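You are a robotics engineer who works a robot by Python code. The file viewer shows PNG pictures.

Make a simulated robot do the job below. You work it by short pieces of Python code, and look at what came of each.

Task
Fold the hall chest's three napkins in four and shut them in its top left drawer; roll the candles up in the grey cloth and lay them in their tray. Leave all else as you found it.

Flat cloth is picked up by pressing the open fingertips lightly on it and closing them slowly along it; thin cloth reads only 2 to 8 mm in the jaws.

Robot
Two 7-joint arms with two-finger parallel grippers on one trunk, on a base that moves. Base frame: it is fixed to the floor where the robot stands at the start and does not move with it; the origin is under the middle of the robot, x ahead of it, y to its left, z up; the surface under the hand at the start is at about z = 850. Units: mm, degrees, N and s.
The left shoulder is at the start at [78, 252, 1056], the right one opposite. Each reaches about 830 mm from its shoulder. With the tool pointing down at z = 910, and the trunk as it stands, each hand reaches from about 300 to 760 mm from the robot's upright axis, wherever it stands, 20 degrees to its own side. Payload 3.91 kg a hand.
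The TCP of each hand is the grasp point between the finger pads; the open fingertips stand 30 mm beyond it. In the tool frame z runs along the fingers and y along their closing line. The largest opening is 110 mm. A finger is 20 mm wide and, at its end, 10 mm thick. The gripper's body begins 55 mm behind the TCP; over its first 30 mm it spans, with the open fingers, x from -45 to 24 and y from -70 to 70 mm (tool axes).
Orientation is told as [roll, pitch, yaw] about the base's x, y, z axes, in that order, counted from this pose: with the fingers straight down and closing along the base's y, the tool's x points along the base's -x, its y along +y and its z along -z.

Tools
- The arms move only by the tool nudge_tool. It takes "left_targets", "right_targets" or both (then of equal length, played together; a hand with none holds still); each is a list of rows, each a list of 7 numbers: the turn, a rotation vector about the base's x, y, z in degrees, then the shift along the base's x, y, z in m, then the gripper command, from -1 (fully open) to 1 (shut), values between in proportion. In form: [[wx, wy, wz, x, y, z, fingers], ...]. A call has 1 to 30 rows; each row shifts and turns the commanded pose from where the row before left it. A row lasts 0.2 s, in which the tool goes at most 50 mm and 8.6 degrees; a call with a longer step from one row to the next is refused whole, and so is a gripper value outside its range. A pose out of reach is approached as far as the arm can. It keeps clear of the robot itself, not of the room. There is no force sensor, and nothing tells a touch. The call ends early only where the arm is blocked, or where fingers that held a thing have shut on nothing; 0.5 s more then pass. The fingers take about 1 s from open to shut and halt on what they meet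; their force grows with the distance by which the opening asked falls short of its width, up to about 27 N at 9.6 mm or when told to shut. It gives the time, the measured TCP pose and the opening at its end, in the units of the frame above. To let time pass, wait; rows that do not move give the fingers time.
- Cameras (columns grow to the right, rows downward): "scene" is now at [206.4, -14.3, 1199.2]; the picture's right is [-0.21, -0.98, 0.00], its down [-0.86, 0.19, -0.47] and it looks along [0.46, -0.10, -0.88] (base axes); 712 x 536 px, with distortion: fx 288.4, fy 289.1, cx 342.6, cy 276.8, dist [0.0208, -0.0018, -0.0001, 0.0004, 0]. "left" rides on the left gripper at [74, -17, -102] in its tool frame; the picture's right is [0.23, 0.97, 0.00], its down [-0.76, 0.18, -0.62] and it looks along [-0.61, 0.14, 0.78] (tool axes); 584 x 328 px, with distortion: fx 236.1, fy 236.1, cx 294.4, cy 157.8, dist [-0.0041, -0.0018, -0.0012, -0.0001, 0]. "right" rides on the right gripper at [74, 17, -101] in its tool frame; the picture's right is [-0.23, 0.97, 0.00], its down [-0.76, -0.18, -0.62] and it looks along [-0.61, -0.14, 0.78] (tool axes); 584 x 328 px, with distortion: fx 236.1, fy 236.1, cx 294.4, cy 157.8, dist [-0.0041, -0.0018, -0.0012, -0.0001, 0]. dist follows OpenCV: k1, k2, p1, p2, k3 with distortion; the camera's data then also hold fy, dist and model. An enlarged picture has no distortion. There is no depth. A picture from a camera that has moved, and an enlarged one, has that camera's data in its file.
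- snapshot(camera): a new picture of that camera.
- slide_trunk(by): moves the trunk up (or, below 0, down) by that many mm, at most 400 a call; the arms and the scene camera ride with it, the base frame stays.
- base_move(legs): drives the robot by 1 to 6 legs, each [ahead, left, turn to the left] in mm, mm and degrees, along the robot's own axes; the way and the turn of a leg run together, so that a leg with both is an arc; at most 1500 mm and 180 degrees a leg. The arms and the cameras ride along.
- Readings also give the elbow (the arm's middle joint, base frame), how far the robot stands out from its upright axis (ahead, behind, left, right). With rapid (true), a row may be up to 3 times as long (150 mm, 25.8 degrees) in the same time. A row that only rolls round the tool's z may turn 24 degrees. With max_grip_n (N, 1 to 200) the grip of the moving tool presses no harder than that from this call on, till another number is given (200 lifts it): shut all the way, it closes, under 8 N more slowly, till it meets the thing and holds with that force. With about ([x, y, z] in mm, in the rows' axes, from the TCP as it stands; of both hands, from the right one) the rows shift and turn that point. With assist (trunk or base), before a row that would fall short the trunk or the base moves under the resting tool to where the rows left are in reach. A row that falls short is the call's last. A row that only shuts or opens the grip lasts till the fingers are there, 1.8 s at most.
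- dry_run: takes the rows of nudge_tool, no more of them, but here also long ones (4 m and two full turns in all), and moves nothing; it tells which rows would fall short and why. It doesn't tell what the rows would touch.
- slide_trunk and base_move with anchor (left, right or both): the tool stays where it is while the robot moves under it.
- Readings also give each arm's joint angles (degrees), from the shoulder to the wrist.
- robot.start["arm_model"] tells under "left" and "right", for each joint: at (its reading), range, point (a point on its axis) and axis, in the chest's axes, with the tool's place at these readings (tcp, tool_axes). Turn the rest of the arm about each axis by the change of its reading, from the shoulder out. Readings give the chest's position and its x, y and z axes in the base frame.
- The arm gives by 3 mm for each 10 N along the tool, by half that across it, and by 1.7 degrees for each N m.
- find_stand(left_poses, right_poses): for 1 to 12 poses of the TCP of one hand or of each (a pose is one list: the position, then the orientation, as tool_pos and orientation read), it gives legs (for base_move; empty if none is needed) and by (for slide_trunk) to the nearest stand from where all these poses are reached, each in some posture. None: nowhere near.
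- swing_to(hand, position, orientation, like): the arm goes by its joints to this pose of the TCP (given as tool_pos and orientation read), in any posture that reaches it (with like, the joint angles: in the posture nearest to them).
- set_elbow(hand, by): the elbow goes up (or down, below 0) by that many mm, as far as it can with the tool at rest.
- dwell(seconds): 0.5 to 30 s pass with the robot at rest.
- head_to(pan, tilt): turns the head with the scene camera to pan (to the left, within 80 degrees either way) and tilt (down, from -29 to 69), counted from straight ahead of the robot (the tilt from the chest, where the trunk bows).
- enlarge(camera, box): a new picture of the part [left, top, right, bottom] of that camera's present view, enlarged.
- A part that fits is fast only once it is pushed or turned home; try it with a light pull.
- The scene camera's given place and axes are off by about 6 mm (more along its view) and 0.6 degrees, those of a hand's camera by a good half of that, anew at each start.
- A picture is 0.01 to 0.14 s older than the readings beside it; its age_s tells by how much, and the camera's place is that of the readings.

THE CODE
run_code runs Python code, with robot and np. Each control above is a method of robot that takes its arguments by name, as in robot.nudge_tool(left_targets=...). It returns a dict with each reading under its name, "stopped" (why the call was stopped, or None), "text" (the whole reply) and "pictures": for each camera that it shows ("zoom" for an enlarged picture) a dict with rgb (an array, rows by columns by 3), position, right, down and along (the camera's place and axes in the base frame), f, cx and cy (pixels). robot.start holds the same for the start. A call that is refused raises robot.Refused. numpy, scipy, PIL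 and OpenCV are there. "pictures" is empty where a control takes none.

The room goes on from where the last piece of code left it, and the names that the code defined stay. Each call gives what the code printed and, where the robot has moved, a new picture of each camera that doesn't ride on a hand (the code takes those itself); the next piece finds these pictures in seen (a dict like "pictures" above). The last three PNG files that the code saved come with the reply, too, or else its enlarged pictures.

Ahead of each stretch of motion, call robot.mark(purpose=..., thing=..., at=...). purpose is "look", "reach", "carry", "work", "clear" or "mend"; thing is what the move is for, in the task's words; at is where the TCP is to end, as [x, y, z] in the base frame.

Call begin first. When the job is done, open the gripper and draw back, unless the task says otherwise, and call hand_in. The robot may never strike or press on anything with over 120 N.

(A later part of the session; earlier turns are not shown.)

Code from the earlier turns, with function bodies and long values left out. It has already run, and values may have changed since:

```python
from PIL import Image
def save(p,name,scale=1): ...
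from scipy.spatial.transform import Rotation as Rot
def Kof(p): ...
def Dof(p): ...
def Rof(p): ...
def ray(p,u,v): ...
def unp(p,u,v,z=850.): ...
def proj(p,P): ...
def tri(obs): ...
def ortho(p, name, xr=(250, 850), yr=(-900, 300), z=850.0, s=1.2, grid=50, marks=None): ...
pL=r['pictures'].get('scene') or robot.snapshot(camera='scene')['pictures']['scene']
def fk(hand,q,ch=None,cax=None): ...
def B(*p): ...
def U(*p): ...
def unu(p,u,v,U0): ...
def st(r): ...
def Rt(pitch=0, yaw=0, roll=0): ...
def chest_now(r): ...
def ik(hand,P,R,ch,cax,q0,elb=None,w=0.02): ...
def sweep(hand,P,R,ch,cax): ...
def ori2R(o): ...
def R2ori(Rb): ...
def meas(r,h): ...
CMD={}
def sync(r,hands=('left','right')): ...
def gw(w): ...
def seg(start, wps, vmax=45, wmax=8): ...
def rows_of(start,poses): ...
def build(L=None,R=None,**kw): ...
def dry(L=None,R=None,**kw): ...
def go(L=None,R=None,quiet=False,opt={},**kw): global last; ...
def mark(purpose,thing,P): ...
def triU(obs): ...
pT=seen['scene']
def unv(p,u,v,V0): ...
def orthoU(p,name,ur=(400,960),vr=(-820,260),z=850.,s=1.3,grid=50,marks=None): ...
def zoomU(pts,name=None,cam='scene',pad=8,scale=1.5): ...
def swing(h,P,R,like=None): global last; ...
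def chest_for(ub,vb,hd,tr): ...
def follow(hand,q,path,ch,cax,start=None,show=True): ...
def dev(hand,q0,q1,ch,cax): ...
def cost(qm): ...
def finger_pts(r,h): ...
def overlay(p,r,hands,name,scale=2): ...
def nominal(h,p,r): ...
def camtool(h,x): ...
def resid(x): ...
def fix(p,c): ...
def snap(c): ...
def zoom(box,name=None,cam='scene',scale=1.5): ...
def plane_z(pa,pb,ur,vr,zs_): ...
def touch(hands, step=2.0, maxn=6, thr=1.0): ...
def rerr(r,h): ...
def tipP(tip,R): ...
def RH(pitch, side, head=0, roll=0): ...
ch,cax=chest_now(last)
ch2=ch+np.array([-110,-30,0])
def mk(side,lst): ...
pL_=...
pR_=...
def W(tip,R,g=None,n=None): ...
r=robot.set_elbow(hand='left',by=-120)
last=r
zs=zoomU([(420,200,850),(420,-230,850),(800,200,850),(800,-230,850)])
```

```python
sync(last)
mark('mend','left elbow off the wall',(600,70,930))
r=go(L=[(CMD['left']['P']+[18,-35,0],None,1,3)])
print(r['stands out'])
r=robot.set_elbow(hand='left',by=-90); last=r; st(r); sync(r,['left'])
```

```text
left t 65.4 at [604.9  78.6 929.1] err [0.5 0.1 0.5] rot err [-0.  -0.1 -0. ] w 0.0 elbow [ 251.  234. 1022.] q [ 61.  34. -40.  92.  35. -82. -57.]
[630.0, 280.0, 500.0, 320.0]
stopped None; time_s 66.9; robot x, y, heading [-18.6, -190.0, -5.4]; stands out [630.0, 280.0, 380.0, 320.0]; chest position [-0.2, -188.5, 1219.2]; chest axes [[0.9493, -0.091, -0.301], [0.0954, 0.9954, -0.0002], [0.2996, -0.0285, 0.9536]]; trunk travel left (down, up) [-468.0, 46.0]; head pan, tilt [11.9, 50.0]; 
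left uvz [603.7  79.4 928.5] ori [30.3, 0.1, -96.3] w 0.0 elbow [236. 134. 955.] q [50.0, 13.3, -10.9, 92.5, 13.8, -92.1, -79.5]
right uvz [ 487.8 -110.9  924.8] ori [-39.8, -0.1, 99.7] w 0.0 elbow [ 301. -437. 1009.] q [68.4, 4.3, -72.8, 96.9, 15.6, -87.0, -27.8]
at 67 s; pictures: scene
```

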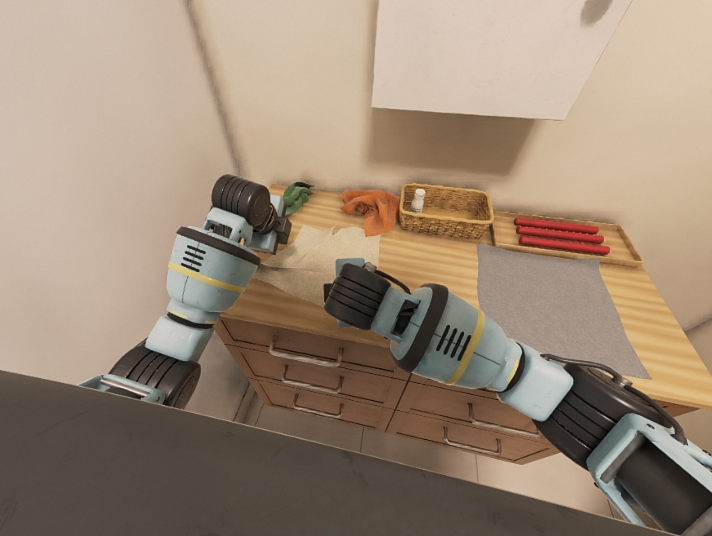

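```python
robot.mark(purpose='look',thing='light switch',at=[float(x) for x in last['left_tool_pos']])
r=robot.head_to(pan=55,tilt=35); last=r
zsw=zoomU([(120,340,1190),(270,340,1190),(120,340,1000),(270,340,1000)],'zs.png')
Image.fromarray(pT['rgb'][260:350,0:110]).resize((880,720),Image.LANCZOS).save('old.png')
Image.fromarray(pL['rgb'][290:370,0:80]).resize((640,640),Image.LANCZOS).save('old2.png')
```

```text
at 68 s; pictures: scene, zs.png, old.png, old2.png
```

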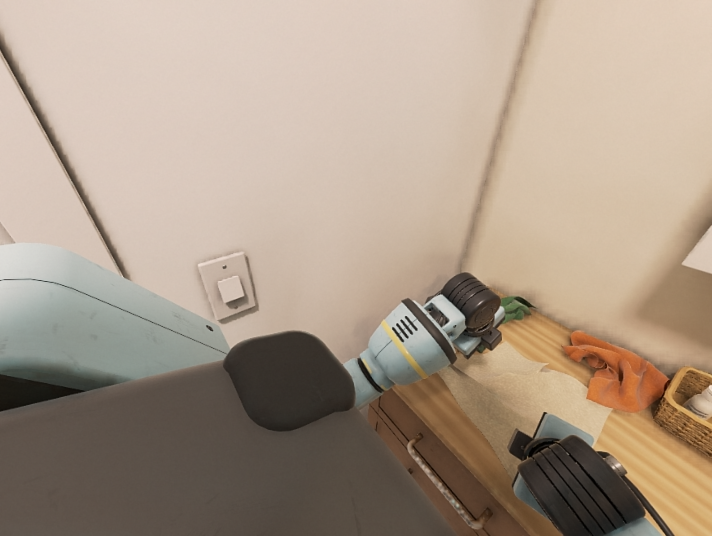

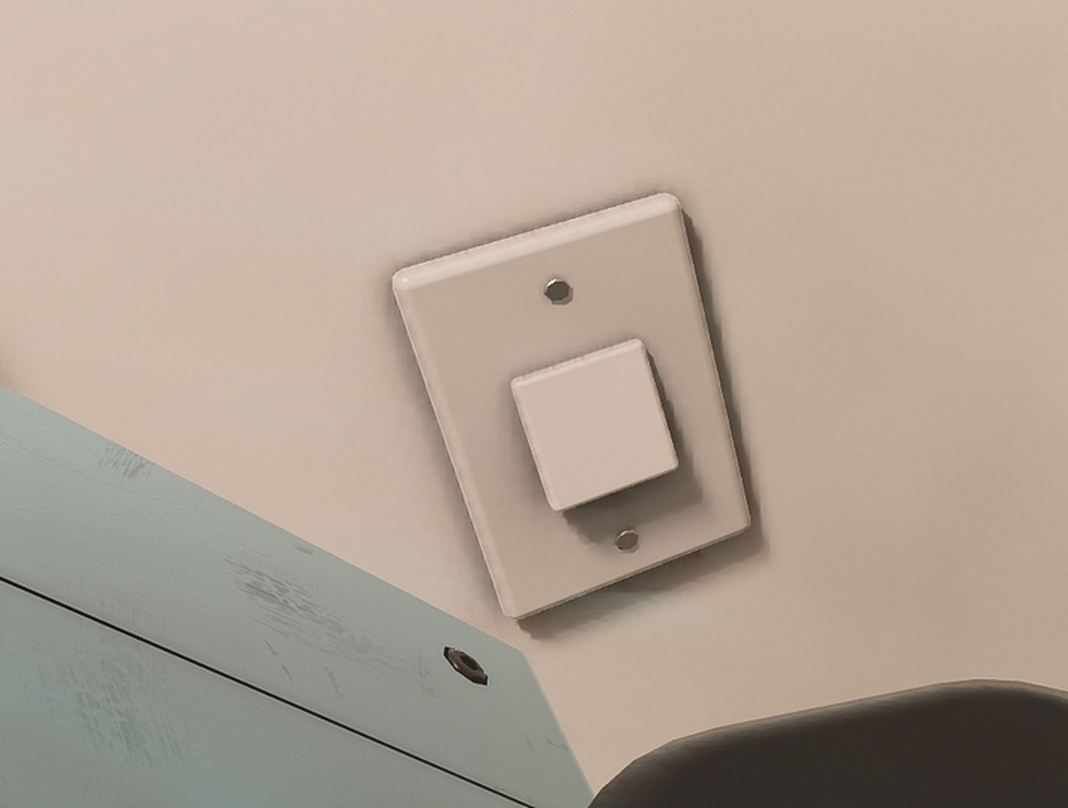

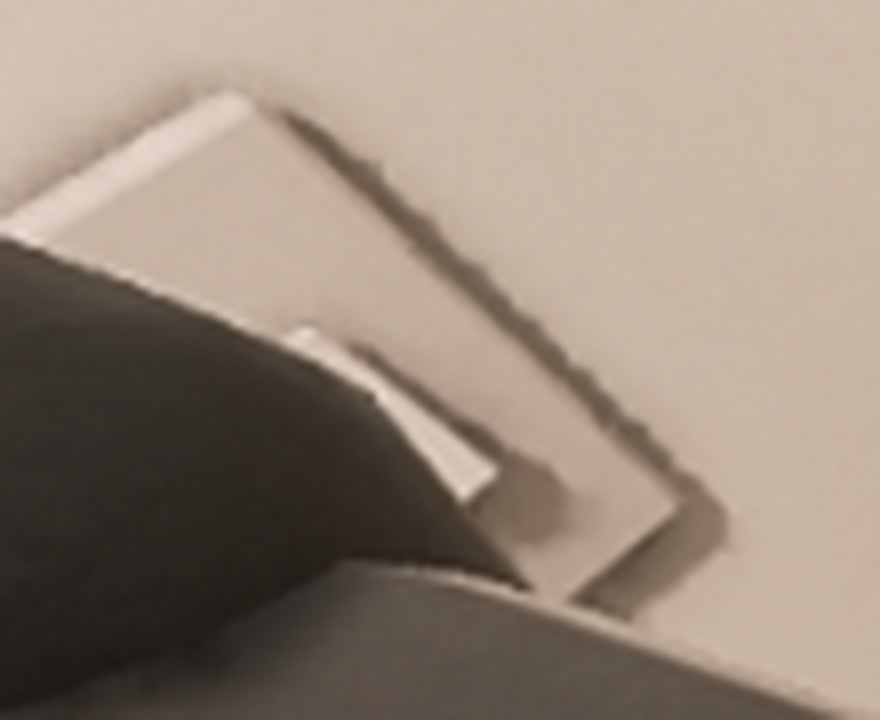

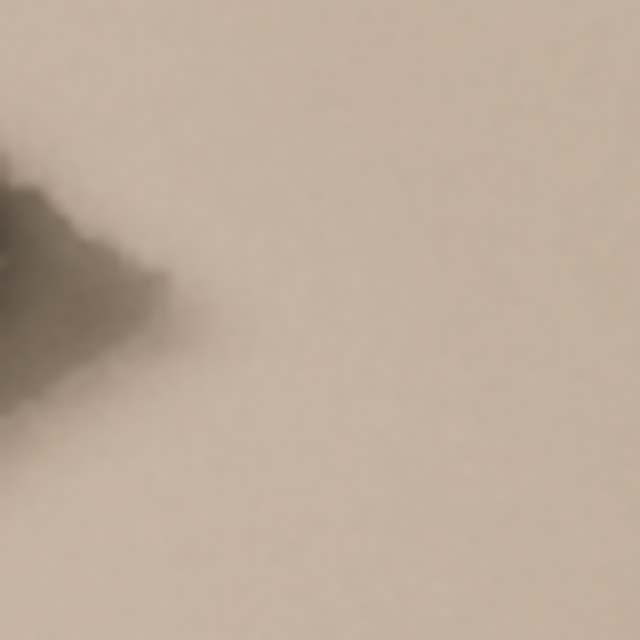

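```python
def predict(L=None,R=None,**kw):
    ps=build(L,R,**kw); ch,cax=chest_now(last); out={}
    for h in ps:
        q=np.array(last[h+'_joint angles'],float); E=[];errs=[];Q=[]
        for P,Rm,g in ps[h]:
            q,e,pts=ik(h,P,Rm,ch,cax,q); E.append(pts[3]); errs.append(e); Q.append(q)
        E=np.array(E); out[h]=dict(E=E,err=max(errs),Q=np.array(Q))
    return out
go0=go
def go(L=None,R=None,quiet=False,opt={},vlim=222,**kw):
    if L is not None:
        o=predict(L,None,**kw)['left']
        if o['E'][:,1].max()>vlim and o['E'][:,1].max()>U(last['left_elbow'])[1]+3:
            raise RuntimeError('left elbow would reach v=%.0f; nothing moved'%o['E'][:,1].max())
    return go0(L,R,quiet,opt,**kw)
def pshow(L=None,R=None,**kw):
    for h,o in predict(L,R,**kw).items(): print(h,'max err',round(o['err'],1),'elbow v',o['E'][:,1].min().round(),o['E'][:,1].max().round(),'min z',o['E'][:,2].min().round(),'end',o['E'][-1].round(),'q end',o['Q'][-1].round())
r=robot.head_to(pan=12,tilt=52); last=r; sync(r)
mark('reach','beige napkin',(563,138,875))
r=go(L=[W((590,138,885),RH(45,'left')),W((584,138,858),RH(45,'left'),None,2)],R=[W((516,-100,885),RH(45,'right',15),None,2),W((513,-100,858),RH(45,'right',15),None,2)])
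touch(['left','right'],step=2,maxn=6,thr=1.2)
pl=snap('left');pr=snap('right'); save(pl,'l0.png',1.7); save(pr,'r0.png',1.7)
```

```text
left t 71.7 at [563.4 137.7 878.9] err [ 0.6 -0.3 -0.3] rot err [-0.2  0.2  0.1] w 0.0 elbow [139. 167. 912.] q [ 31.  18.  -3. 103.  15. -70. -82.]
right t 71.7 at [ 495.2 -108.8  878.2] err [ 2.7 -3.3 -1. ] rot err [-0.2  0.1 -0. ] w 0.0 elbow [ 286. -440.  991.] q [ 65.   5. -77.  92.   7. -78. -25.]
left cmd 877.2 z 877.2 lag 0.3
right cmd 877.2 z 876.4 lag 0.2
left cmd 875.2 z 876.9 lag 2.0
right cmd 875.2 z 874.7 lag 0.5
right cmd 873.2 z 874.5 lag 2.3
at 73 s; pictures: scene, l0.png, r0.png
```

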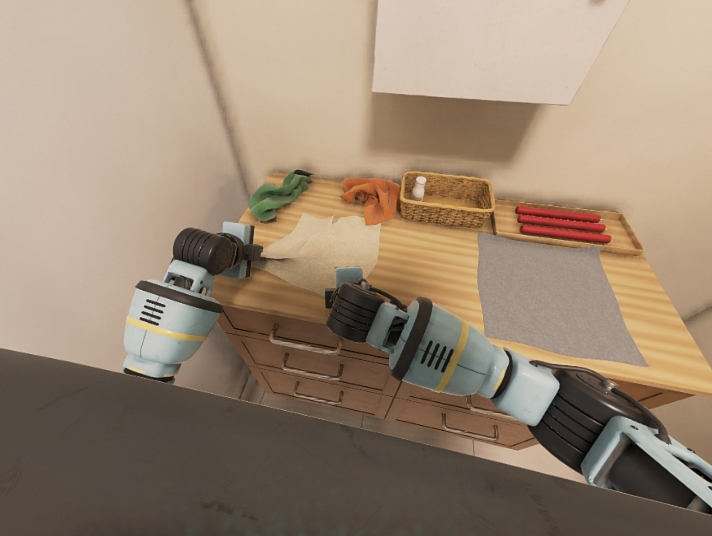

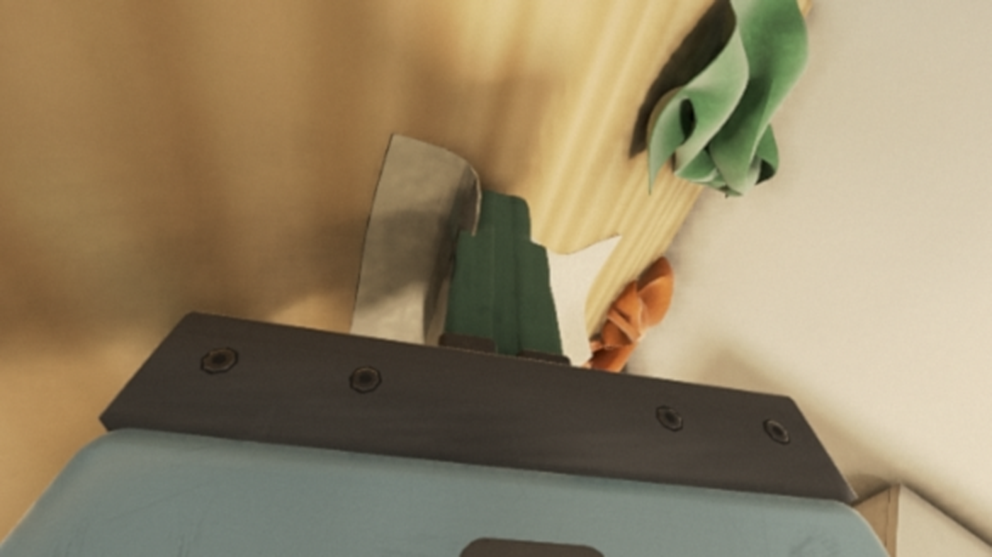

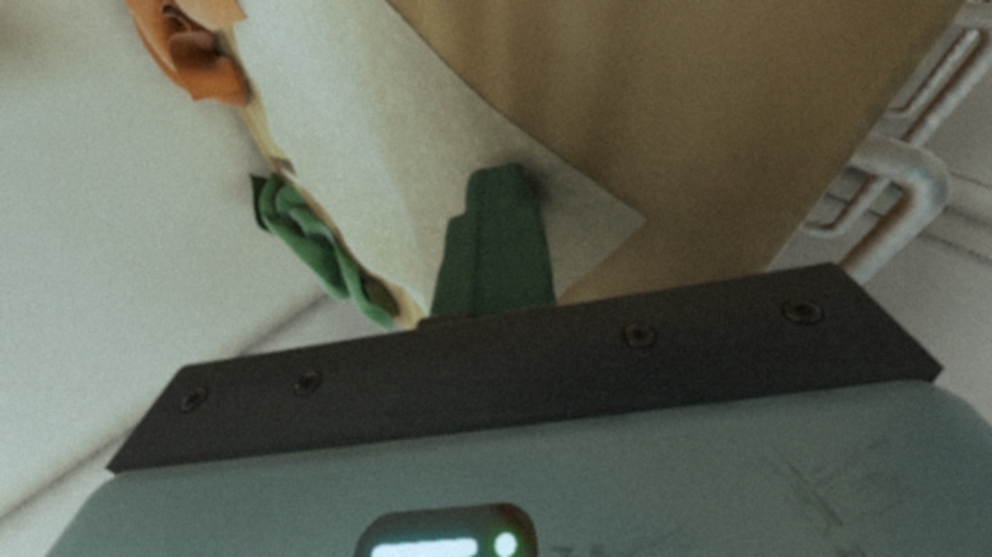

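```python
mark('work','beige napkin',(427,55,875))
zl_,zr_=CMD['left']['P'][2],CMD['right']['P'][2]
PL=tipP((448,55,0),RH(45,'left'));PL[2]=zl_; PR=tipP((444,-193,0),RH(45,'right',15));PR[2]=zr_
pshow(L=[(PL,None,None,9)],R=[(PR,None,None,9)])
r=go(L=[(PL,None,None,9)],R=[(PR,None,None,9)])
pl=snap('left');pr=snap('right'); save(pl,'l0.png',1.7); save(pr,'r0.png',1.7)
zs=zoomU([(380,200,850),(380,-260,850),(760,200,850),(760,-260,850)],'zs.png')
```

```text
left max err 0.0 elbow v 132.0 164.0 min z 886.0 end [ 20. 132. 886.] q end [  9.  13.  -9. 130.   0. -76. -75.]
right max err 0.0 elbow v -537.0 -449.0 min z 974.0 end [ 248. -537.  974.] q end [ 58.  22. -79. 116.   3. -84. -21.]
left t 75.5 at [426.9  55.  877. ] err [ 0.2 -0.   1.8] rot err [-0.2 -0.1  0. ] w 0.0 elbow [ 21. 132. 886.] q [  9.  13.  -9. 130.   0. -76. -75.]
right t 75.5 at [ 426.3 -202.   875. ] err [ 2.8 -3.5  1.8] rot err [-0.  -0.3  0.1] w 0.0 elbow [ 249. -540.  976.] q [ 59.  22. -79. 116.   3. -83. -21.]
at 76 s; pictures: scene, l0.png, r0.png, zs.png
```

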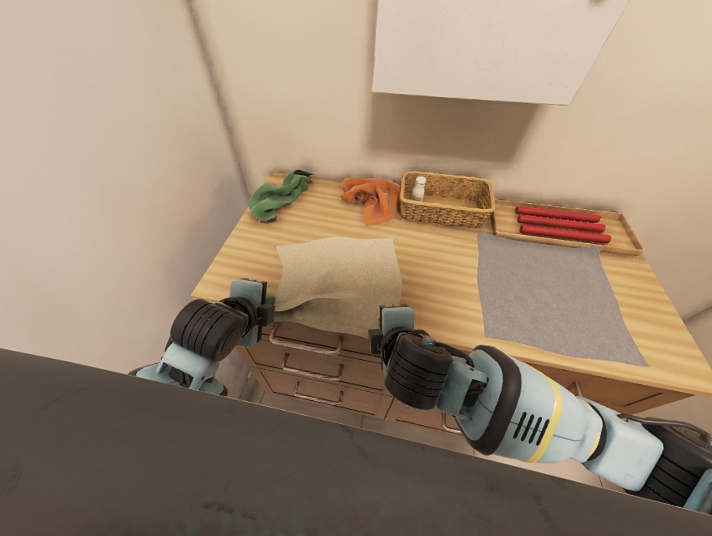

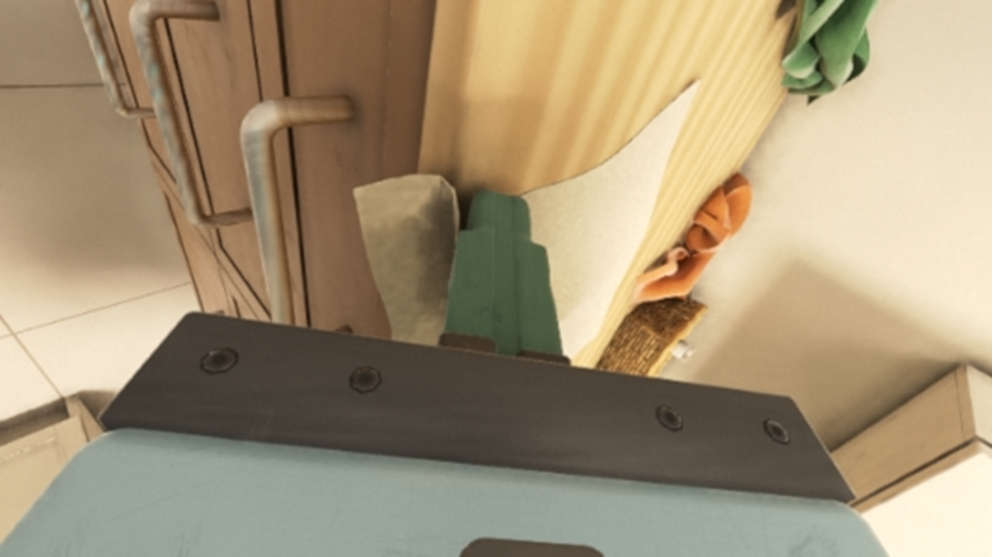

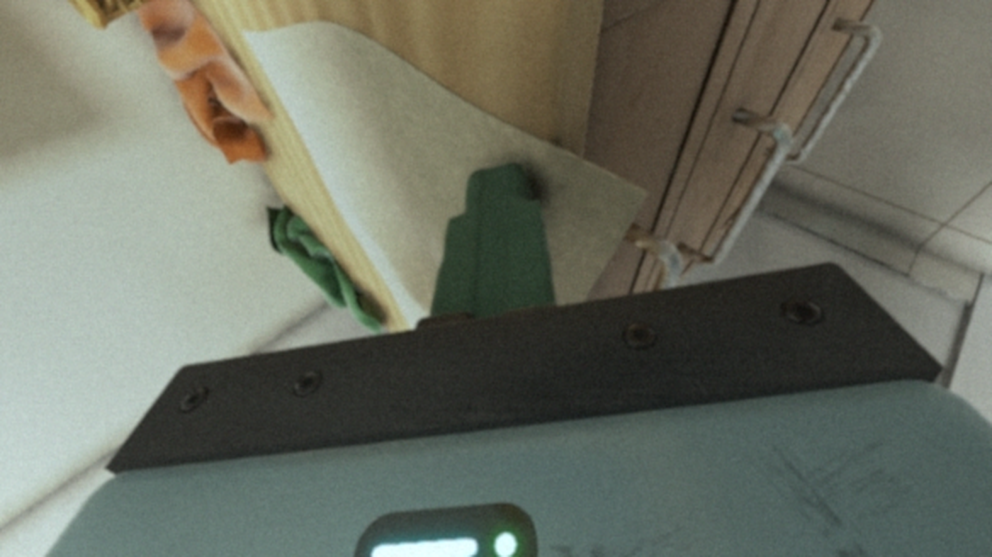

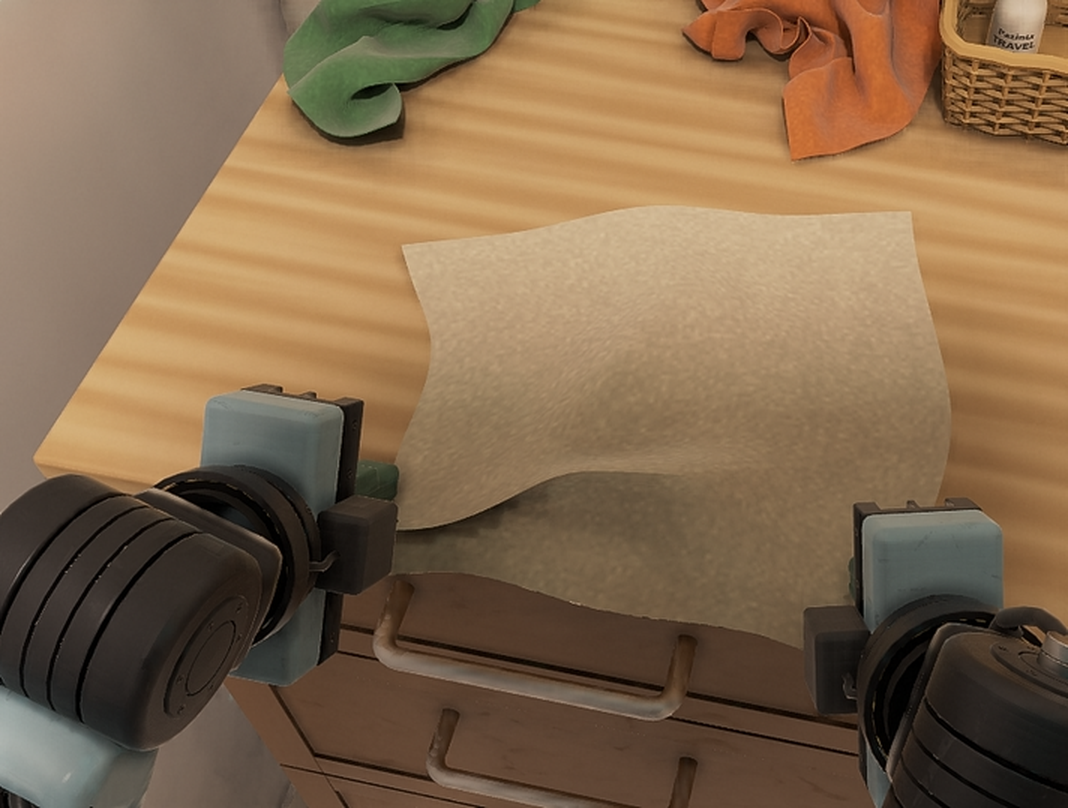

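```python
CMD['right']['P'][:2]=meas(last,'right')[0][:2]
print('L corner',[U(unp(pl,354/1.7,188/1.7,z)).round(1) for z in (850,845,840)])
print('R corner',[U(unp(pr,650/1.7,191/1.7,z)).round(1) for z in (850,845,840)])
print('L edge lower',[U(unp(pl,421/1.7,150/1.7,z)).round(1) for z in (848,835,828)])
print('R edge lower',[U(unp(pr,590/1.7,110/1.7,z)).round(1) for z in (848,835,828)], 'upper',U(unp(pr,558/1.7,110/1.7,848)))
zoom([170,60,330,200],'zl.png','left');zoom([280,40,420,180],'zr.png','right');
orthoU(zs,'o2.png',vr=(-300,260),s=1.8,ur=(360,860),z=849)
```

```text
L corner [array([394.1,  74.7, 850. ]), array([396.9,  71.3, 845. ]), array([399.8,  68. , 840. ])]
R corner [array([ 395.5, -221.9,  850. ]), array([ 397.4, -217.9,  845. ]), array([ 399.3, -213.9,  840. ])]
L edge lower [array([415.8,  81.1, 848. ]), array([426.4,  73.6, 835. ]), array([432.1,  69.6, 828. ])]
R edge lower [array([ 417.6, -235.1,  848. ]), array([ 425.8, -226.9,  835. ]), array([ 430.3, -222.6,  828. ])] upper [ 427.77819538 -231.57057769  848.        ]
at 76 s; pictures: zl.png, zr.png, o2.png
```

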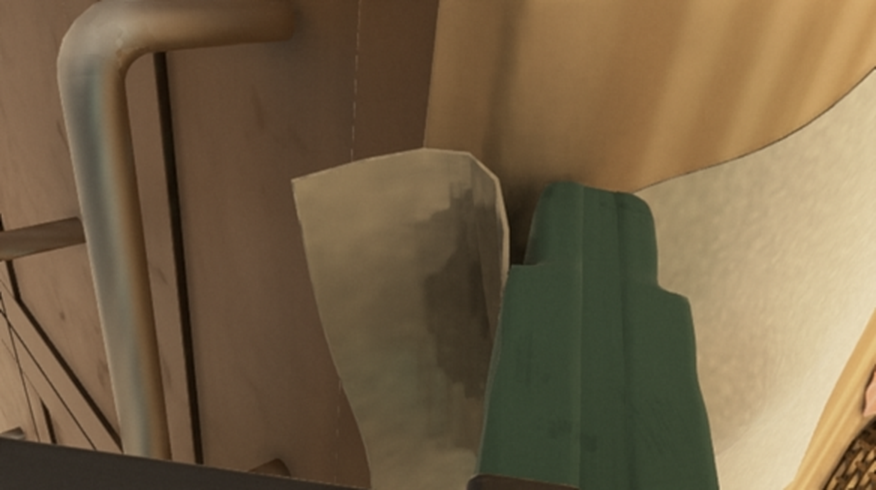

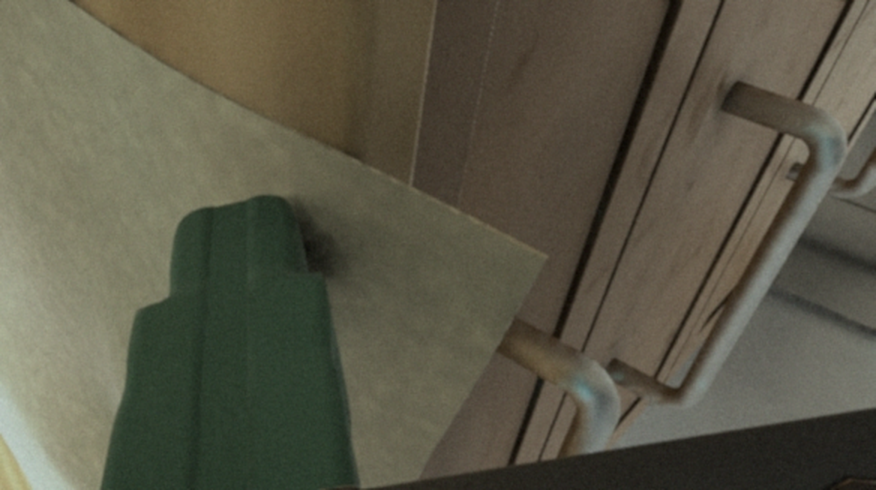

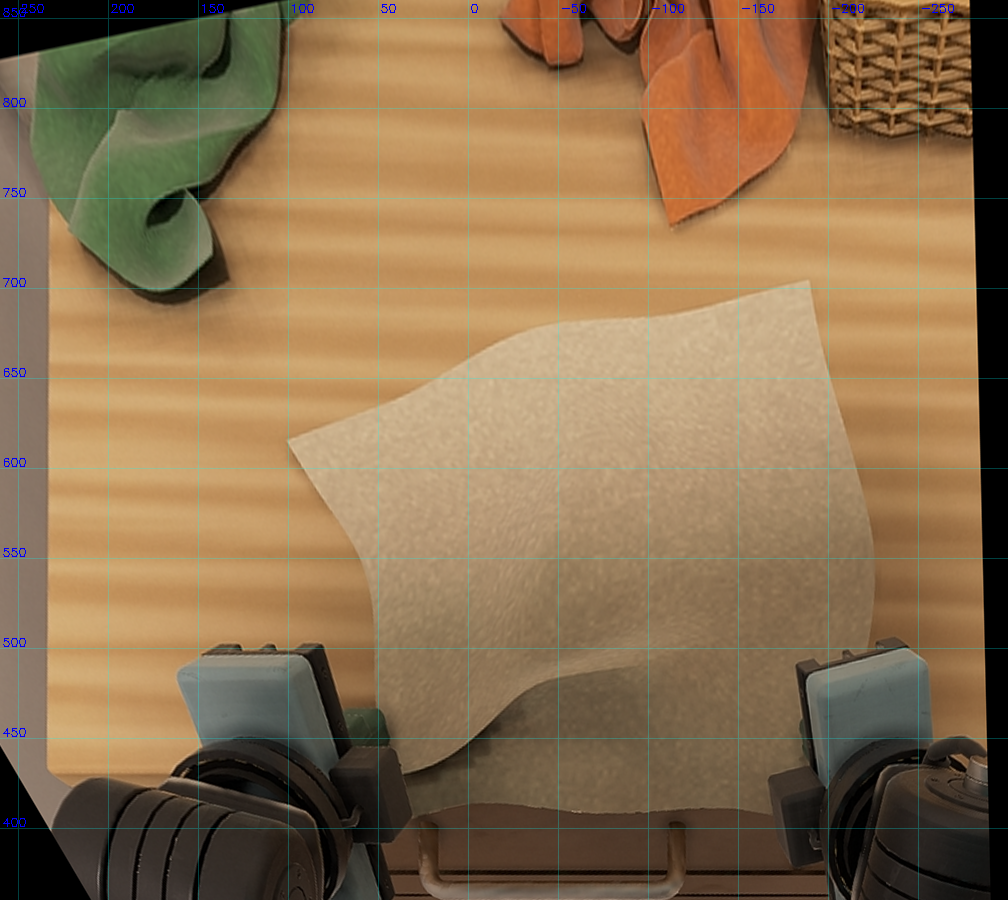

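```python
mark('reach','beige napkin',(393,61,863))
L=[W((446,57,892),RH(50,'left'),1,2),W((382,61,890),RH(62,'left'),gw(20),3),W((378,61,860),RH(66,'left'),gw(52),2),W((417,61,850),RH(66,'left'),gw(52),3)]
R=[W((442,-195,890),RH(50,'right',15),1,2),W((382,-213,888),RH(62,'right',15),gw(20),3),W((378,-214,860),RH(66,'right',15),gw(52),2),W((418,-203,850),RH(66,'right',15),gw(52),3)]
pshow(L,R); d=dry(L,R)
if 'every row' in d['text']:
    r=go(L,R)
    zoom([170,40,430,200],'zl.png','left');zoom([170,40,430,200],'zr.png','right');
```

```text
left max err 4.0 elbow v 133.0 283.0 min z 887.0 end [-17. 263. 950.] q end [  0.  39. -28. 130. -31. -50. -27.]
right max err 0.0 elbow v -575.0 -541.0 min z 951.0 end [ 210. -563.  956.] q end [ 52.  27. -90. 118. -31. -78.  -7.]
dry 10 rows: every row is in reach
Traceback (most recent call last):
  File "code44", line 7, in <module>
    r=go(L,R)
  File "code41", line 15, in go
    raise RuntimeError('left elbow would reach v=%.0f; nothing moved'%o['E'][:,1].max())
RuntimeError: left elbow would reach v=283; nothing moved
at 76 s; pictures: scene
```

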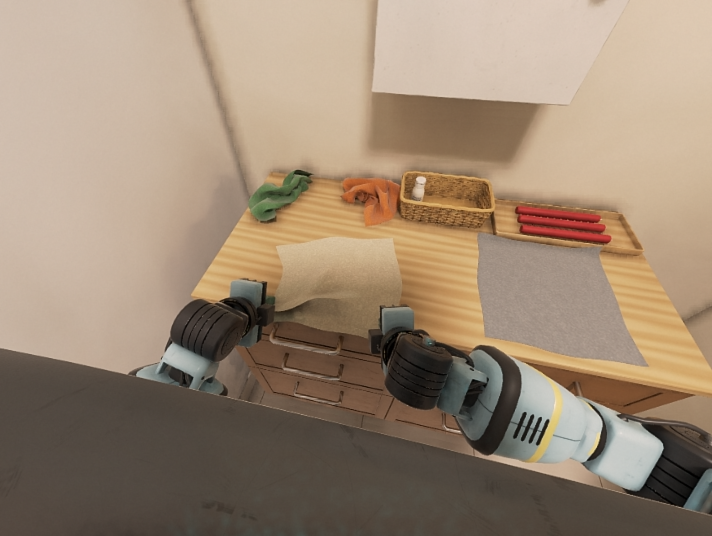

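```python
L=[W((446,57,886),RH(52,'left'),1,2),W((396,61,880),RH(66,'left'),gw(14),3),W((378,61,859),RH(68,'left'),gw(52),2),W((417,61,850),RH(68,'left'),gw(52),3)]
R=[W((442,-195,884),RH(50,'right',15),1,2),W((390,-211,880),RH(62,'right',15),gw(14),3),W((378,-214,859),RH(66,'right',15),gw(52),2),W((418,-203,850),RH(66,'right',15),gw(52),3)]
pshow(L,R)
r=go(L,R)
zoom([170,40,430,200],'zl.png','left');zoom([170,40,430,200],'zr.png','right');
```

```text
left max err 0.0 elbow v 114.0 135.0 min z 887.0 end [-90. 116. 908.] q end [-10.  10.  -6. 129. -13. -34. -70.]
right max err 0.0 elbow v -575.0 -541.0 min z 950.0 end [ 209. -563.  955.] q end [ 51.  27. -89. 118. -31. -77.  -8.]
left t 78.5 at [389.7  60.7 861.2] err [ 0.5 -0.3 -0. ] rot err [-0.1  0.2  0.1] w 52.5 elbow [-88. 118. 908.] q [-10.  10.  -6. 129. -13. -34. -70.]
right t 78.5 at [ 391.6 -210.9  861.5] err [ 0.  -0.8 -0.7] rot err [-0.  -0.  -0.1] w 52.1 elbow [ 209. -564.  955.] q [ 52.  27. -90. 118. -31. -77.  -7.]
at 79 s; pictures: scene, zl.png, zr.png
```

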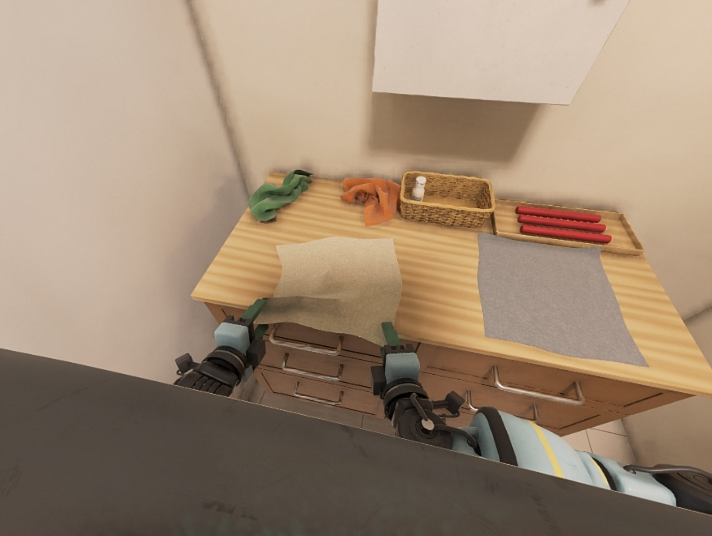

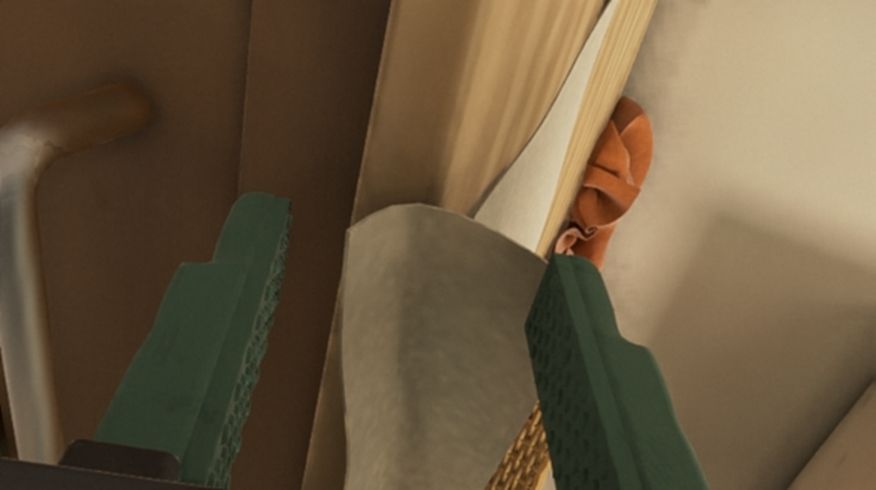

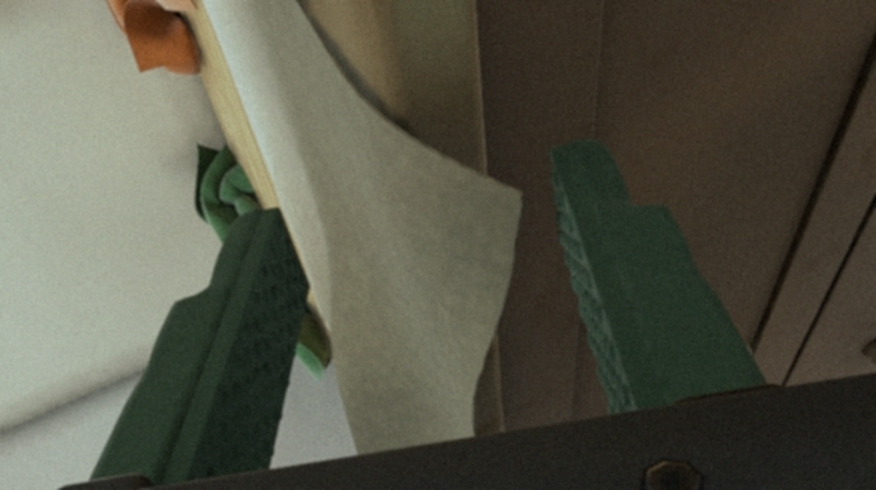

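```python
zl=zoom([170,40,430,200],None,'left');zr=zoom([170,40,430,200],None,'right')
for v in (78,72,66,60): print('L',unv(zl,348/1.5,229/1.5,v).round(1))
for v in (-226,-221,-216): print('R',unv(zr,521/1.5,190/1.5,v).round(1))
za=zoomU([(380,110,850),(380,10,850),(470,110,850),(470,10,850)],'za.png')
zb=zoomU([(380,-160,850),(380,-260,850),(470,-160,850),(470,-260,850)],'zb.png')
```

```text
L [389.8  78.  844.1]
L [399.9  72.  840.1]
L [410.1  66.  836.1]
L [420.3  60.  832.1]
R [ 392.5 -226.   840.8]
R [ 397.7 -221.   837.8]
R [ 402.9 -216.   834.7]
at 79 s; pictures: za.png, zb.png
```

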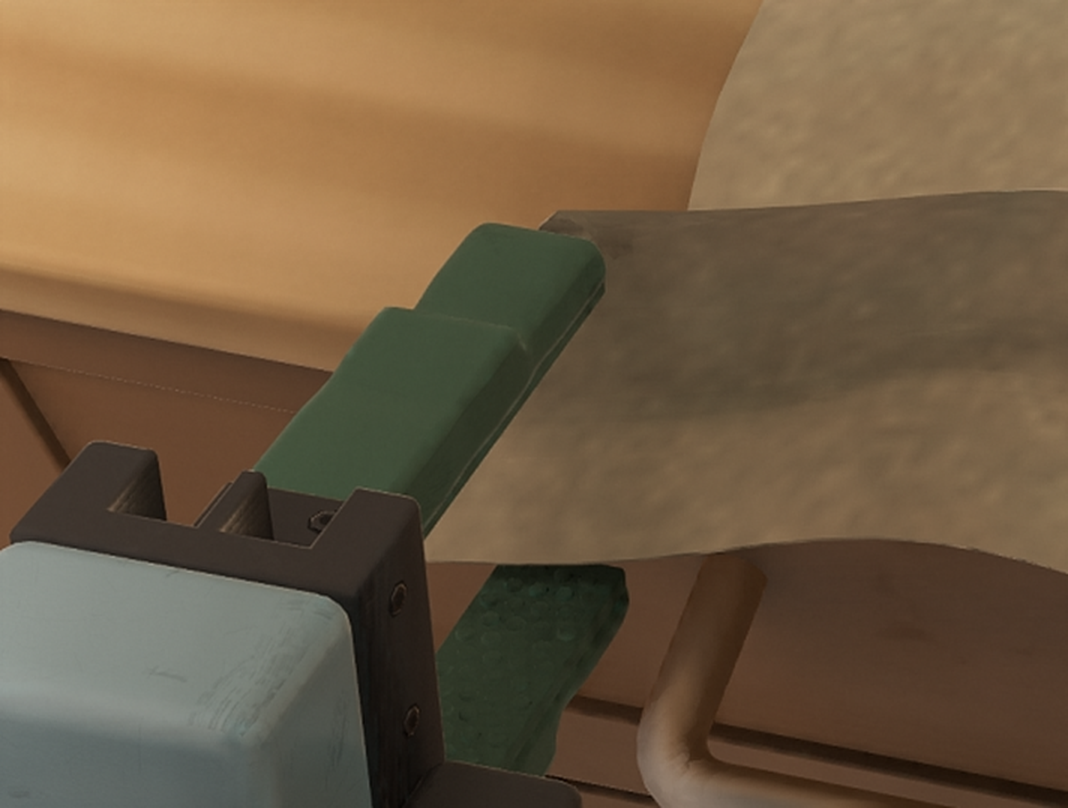

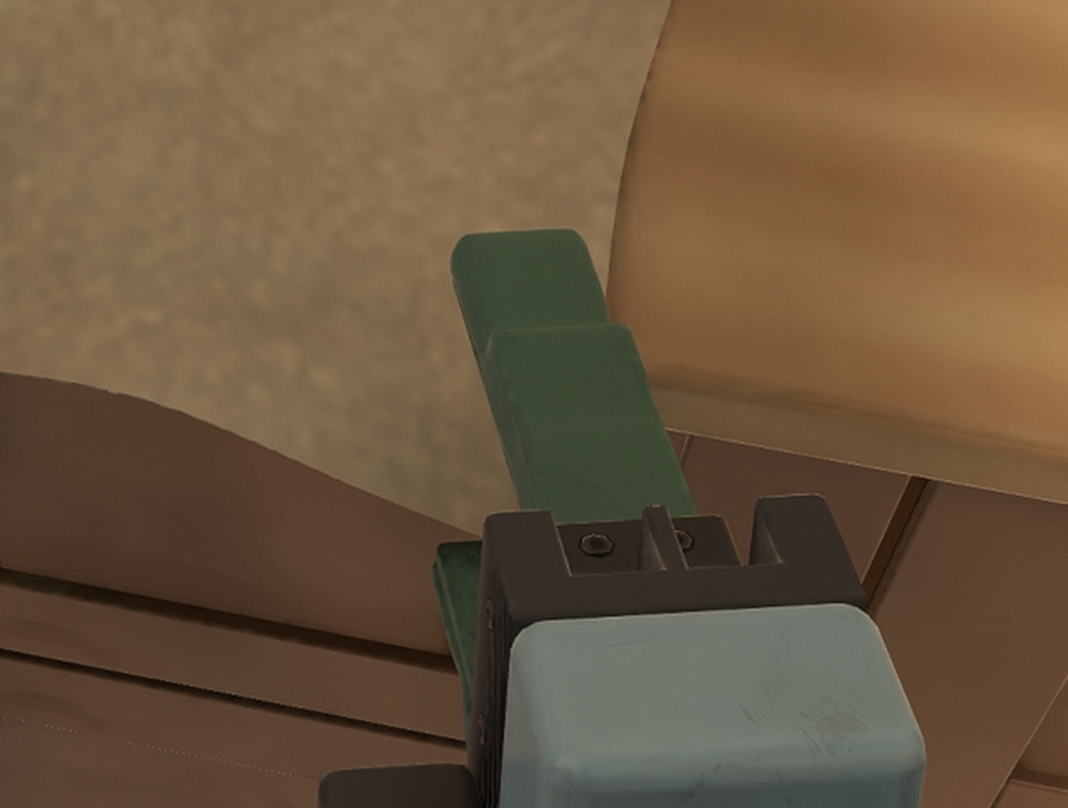

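```python
mark('work','beige napkin',(395,61,858))
r=go(L=[W((423,62,847),RH(68,'left'),gw(48),1),(None,None,1,1)],R=[W((423,-203,847),RH(66,'right',15),gw(48),1),(None,None,1,1)])
zoom([170,40,430,200],'zl.png','left');zoom([170,40,430,200],'zr.png','right');
```

```text
left t 79.5 at [397.   61.3 863.3] err [ 1.8 -0.7  5.1] rot err [-0.4 -0.9  0.1] w 1.8 elbow [-82. 119. 906.] q [ -9.  10.  -6. 128. -13. -33. -69.]
right t 79.5 at [ 398.3 -210.9  861.2] err [ 1.8 -0.8  2. ] rot err [ 0.3 -0.7 -0.3] w 2.4 elbow [ 211. -563.  956.] q [ 52.  26. -89. 117. -31. -76.  -7.]
at 79 s; pictures: scene, zl.png, zr.png
```

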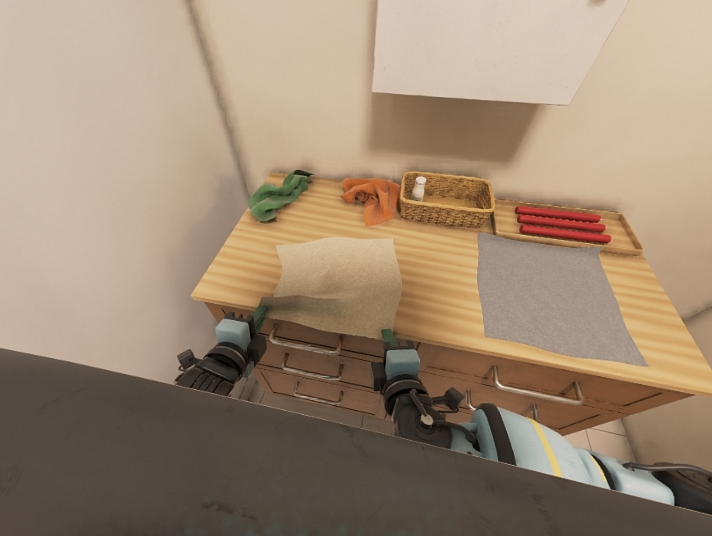

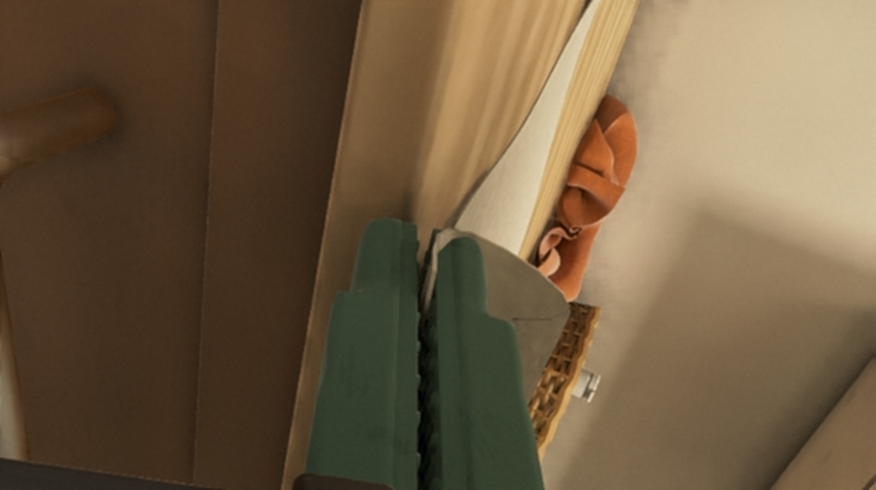

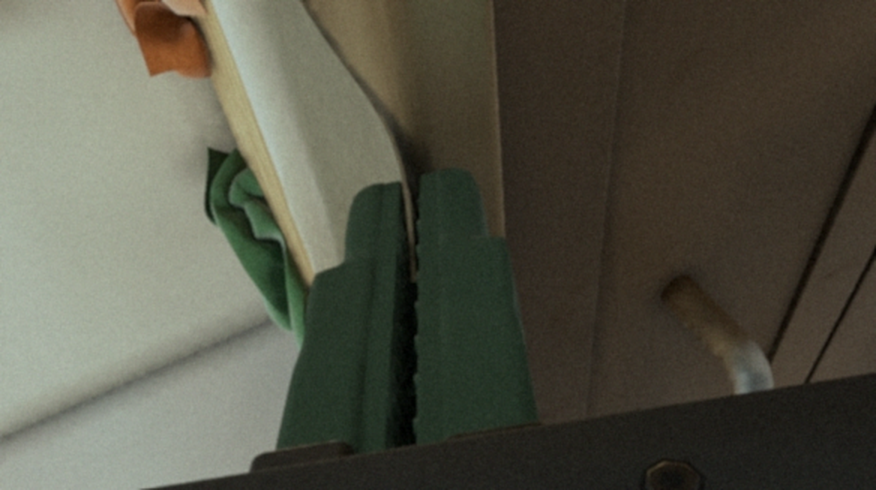

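```python
def RS(pitch,side,roll=0):
    # closing line along v; left has its camera on the far side. roll>0: fingers point to the left
    return Rt(pitch,-180 if side=='left' else 0,roll)
ch,cax=chest_now(last)
def zlay_lat(v0,uL,uR,pL,pR,s=-1):
    tr=[(v0-s*12,1160),(v0+s*15,1120),(v0+s*190,935),(v0+s*165,965),(v0+s*95,960),(v0+s*45,915),(v0+s*20,868)]
    rl=[0,0,0,-5,-12,-20,-25]; rr=[0,0,0,0,0,-5,-8]; pp=[18,16,5,5,3,0,0]
    L=[(tipP((uL,v,z),RS(pL+d,'left',a)),RS(pL+d,'left',a)) for (v,z),a,d in zip(tr,rl,pp)]
    R=[(tipP((uR,v,z),RS(pR+d,'right',a)),RS(pR+d,'right',a)) for (v,z),a,d in zip(tr,rr,pp)]
    return L,R
for du,dv,v0 in [(30,0,-50),(70,-30,-60)]:
    print('stand',du,dv)
    ch2=ch+np.array([du,dv,0])
    L,R=zlay_lat(v0,680,412,22,20)
    preL=mk('left',[((520,40,1000),62,0),((570,20,1160),58,0),((650,20,1160),48,-30)]); preR=mk('right',[((520,-226,1000),60,15),((570,-246,1160),56,15),((500,-200,1160),48,-10)])
    follow('left',last['left_joint angles'],preL+L,ch2,cax); follow('right',last['right_joint angles'],preR+R,ch2,cax)
```

```text
stand 30 0
left [ 494.   40. 1014.] err 0.0 q [ 21.   9. -10. 139.  -4. -80. -76.] elbow [118. 113. 887.]
left [ 545.   20. 1176.] err 0.0 q [  57.   -7.   -5.  130.   -9. -112.  -91.] elbow [301.  18. 979.]
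left [ 631.   31. 1180.] err 0.0 q [  72.    1.    6.  101.   23. -112. -108.] elbow [ 354.   71. 1042.]
left [ 661.  -38. 1183.] err 0.0 q [  84.    9.  -28.   90.   21. -108. -150.] elbow [ 380.  102. 1104.]
left [ 662.  -65. 1144.] err 0.0 q [  81.    7.  -31.   88.   19. -106. -148.] elbow [ 375.   87. 1085.]
left [ 666. -240.  962.] err 0.0 q [  78.  -14.  -43.   52.   13.  -86. -138.] elbow [ 352.  -40. 1074.]
left [ 666. -212.  992.] err 0.0 q [  76.   -9.  -39.   63.   17.  -90. -141.] elbow [ 356.   -7. 1062.]
left [ 668. -139.  987.] err 0.0 q [  71.    1.  -32.   73.   26.  -91. -148.] elbow [ 349.   52. 1034.]
left [669. -85. 941.] err 0.0 q [  65.    7.  -26.   72.   35.  -86. -158.] elbow [ 331.   89. 1010.]
left [670. -57. 893.] err 0.0 q [  61.    9.  -23.   68.   40.  -79. -166.] elbow [314. 105. 992.]
right [ 495. -233. 1015.] err 0.0 q [ 70.  28. -73. 128.   5. -87. -22.] elbow [ 313. -573. 1032.]
right [ 546. -252. 1177.] err 0.0 q [ 89.  25. -56. 121.  34. -96. -33.] elbow [ 366. -559. 1129.]
right [ 478. -196. 1180.] err 0.0 q [ 117.   11.  -82.  115.   57. -112.   14.] elbow [ 392. -474. 1274.]
right [ 394.  -38. 1184.] err 0.0 q [ 118.  -15.  -76.   97.   64. -112.  104.] elbow [ 373. -326. 1278.]
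right [ 394.  -65. 1144.] err 0.0 q [ 114.  -10.  -79.  104.   63. -111.  106.] elbow [ 385. -353. 1252.]
right [ 399. -240.  962.] err 0.0 q [ 96.  23. -95. 129.  51. -96. 105.] elbow [ 376. -543. 1145.]
right [ 399. -215.  992.] err 0.0 q [ 98.  18. -91. 126.  56. -99. 106.] elbow [ 386. -516. 1160.]
right [ 400. -145.  988.] err 0.0 q [ 97.   6. -91. 115.  58. -99. 106.] elbow [ 394. -446. 1154.]
right [402. -92. 943.] err 0.0 q [ 94.  -5. -94.  98.  58. -99. 104.] elbow [ 384. -381. 1134.]
right [402. -66. 896.] err 0.0 q [ 90. -12. -99.  87.  55. -96. 103.] elbow [ 369. -344. 1113.]
stand 70 -30
left [ 494.   40. 1014.] err 26.2 q [ 17.  23.  -9. 141.   2. -76. -66.] elbow [134. 158. 904.]
left [ 545.   20. 1176.] err 27.8 q [  62.   31.  -20.  138.   25. -112.  -51.] elbow [ 333.  194. 1027.]
left [ 631.   31. 1180.] err 0.0 q [ 70.  31. -13. 110.  54. -99. -84.] elbow [ 353.  198. 1058.]
left [ 661.  -48. 1183.] err 0.0 q [  91.   27.  -47.  101.   43. -104. -132.] elbow [ 407.  165. 1148.]
left [ 662.  -75. 1144.] err 0.0 q [  88.   24.  -50.  100.   41. -103. -129.] elbow [ 409.  149. 1130.]
left [ 666. -250.  962.] err 0.0 q [  81.   -1.  -64.   70.   32.  -89. -122.] elbow [ 410.    2. 1077.]
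left [ 666. -222.  992.] err 0.0 q [  81.    5.  -59.   79.   36.  -90. -124.] elbow [ 412.   39. 1077.]
left [ 668. -149.  987.] err 0.0 q [  76.   17.  -52.   87.   44.  -87. -132.] elbow [ 393.  108. 1058.]
left [669. -95. 941.] err 0.0 q [  69.   25.  -47.   85.   53.  -78. -142.] elbow [ 363.  151. 1034.]
left [670. -67. 893.] err 0.0 q [  63.   27.  -45.   82.   58.  -69. -151.] elbow [ 340.  167. 1015.]
right [ 495. -233. 1015.] err 0.0 q [ 66.  22. -75. 131.  -1. -95. -23.] elbow [ 351. -566. 1008.]
right [ 546. -252. 1177.] err 0.0 q [  84.   16.  -53.  126.   28. -107.  -33.] elbow [ 412. -542. 1102.]
right [ 478. -196. 1180.] err 0.0 q [ 123.    5.  -85.  116.   64. -112.   24.] elbow [ 426. -468. 1306.]
right [ 394.  -48. 1184.] err 0.0 q [ 122.  -20.  -77.   97.   69. -112.  110.] elbow [ 397. -330. 1296.]
right [ 394.  -75. 1144.] err 0.0 q [ 117.  -15.  -81.  104.   68. -111.  113.] elbow [ 413. -354. 1272.]
right [ 399. -250.  962.] err 0.0 q [ 100.   16. -100.  132.   54.  -97.  116.] elbow [ 429. -537. 1164.]
right [ 399. -225.  992.] err 0.0 q [102.  12. -96. 129.  59. -99. 116.] elbow [ 435. -511. 1180.]
right [ 400. -155.  988.] err 0.0 q [101.   0. -95. 117.  61. -99. 115.] elbow [ 436. -443. 1173.]
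right [ 402. -102.  943.] err 0.0 q [ 97. -10. -98. 100.  62. -98. 112.] elbow [ 421. -381. 1150.]
right [402. -76. 896.] err 0.0 q [  93.  -17. -103.   89.   60.  -95.  110.] elbow [ 403. -346. 1128.]
at 79 s; pictures: none, as the robot has not moved
```

```python
def slerp(Ra,Rb,t): return Rot.from_rotvec(Rot.from_matrix(Rb@Ra.T).as_rotvec()*t).as_matrix()@Ra
def pair(c,z,phi,half):
    d=np.array([-np.sin(np.radians(phi)),np.cos(np.radians(phi))])*half
    return np.r_[np.array(c)+d,z],np.r_[np.array(c)-d,z]
def lift_turn(cend,half=136,pL=42,pR=38,c0=None):
    L=[];R=[]
    RLe,RRe=RS(pL,'left'),RS(pR,'right'); RL0,RR0=RH(62,'left'),RH(60,'right',15)
    c0=np.array(c0,float)
    for (c,z,phi,t,n) in [((455,c0[1]),895,0,None,2),((525,c0[1]-8),1020,-8,0,4),((560,(c0[1]*2+cend[1])/3-10),1130,-28,0.2,4),((560,(c0[1]+cend[1]*2)/3-5),1162,-58,0.58,5),(cend,1162,-90,1,5)]:
        a,b=pair(c,z,phi,half)
        RL,RR=(RH(68,'left'),RH(66,'right',15)) if t is None else (slerp(RL0,RLe,t),slerp(RR0,RRe,t))
        L.append(W(a,RL,1,n));R.append(W(b,RR,1,n))
    return L,R
L,R=lift_turn((546,-40),c0=(423,-71))
pshow(L,R); d=dry(L,R)
L2,R2=zlay_lat(-50,682,410,25,20)
L2=[(P,Rm,1,3) for P,Rm in L2];R2=[(P,Rm,1,3) for P,Rm in R2]
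pshow(L+L2,R+R2)
d=robot.dry_run(left_targets=rows_of(CMD['left'],[(w[0],w[1],1) for w in L+L2]),right_targets=rows_of(CMD['right'],[(w[0],w[1],1) for w in R+R2])); print(d['text'])
```

```text
left max err 0.0 elbow v 125.0 153.0 min z 887.0 end [ 356.  125. 1136.] q end [  90.   14.  -38.   83.   29.  -99. -145.]
right max err 0.0 elbow v -567.0 -331.0 min z 966.0 end [ 347. -331. 1264.] q end [ 115.  -14.  -75.   94.   60. -112.   98.]
dry 20 rows: every row is in reach
left max err 0.0 elbow v -32.0 153.0 min z 887.0 end [ 313.  142. 1042.] q end [  72.   18.  -47.   59.   59.  -63. -162.]
right max err 0.0 elbow v -567.0 -330.0 min z 966.0 end [ 337. -347. 1104.] q end [ 88. -11. -96.  83.  52. -96.  97.]
every row is in reach
at 79 s; pictures: scene
```

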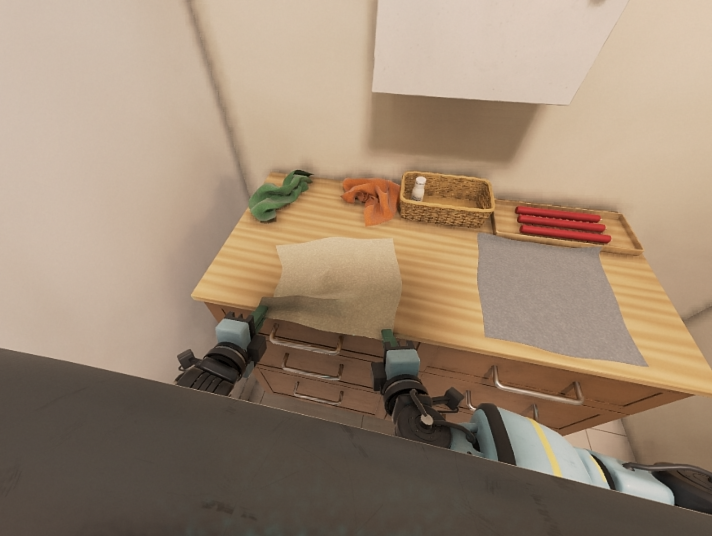

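```python
mark('work','beige napkin',L[-1][0])
r=go(L[:3],R[:3])
pl=snap('left');pr=snap('right'); save(pl,'l0.png',1.5); save(pr,'r0.png',1.5)
```

```text
left t 82.1 at [ 598.7   50.3 1145.8] err [ 0.4 -0.5  0.1] rot err [-0.2  0.3 -0.1] w 1.8 elbow [278. 147. 997.] q [ 60.  16. -13. 114.  14. -94. -90.]
right t 82.1 at [ 471.5 -196.1 1145. ] err [ 0.4 -1.3 -1.1] rot err [-0.1  0.1 -0.2] w 1.8 elbow [ 338. -475. 1074.] q [  80.   10.  -58.  124.   15. -111.  -13.]
at 83 s; pictures: scene, l0.png, r0.png
```

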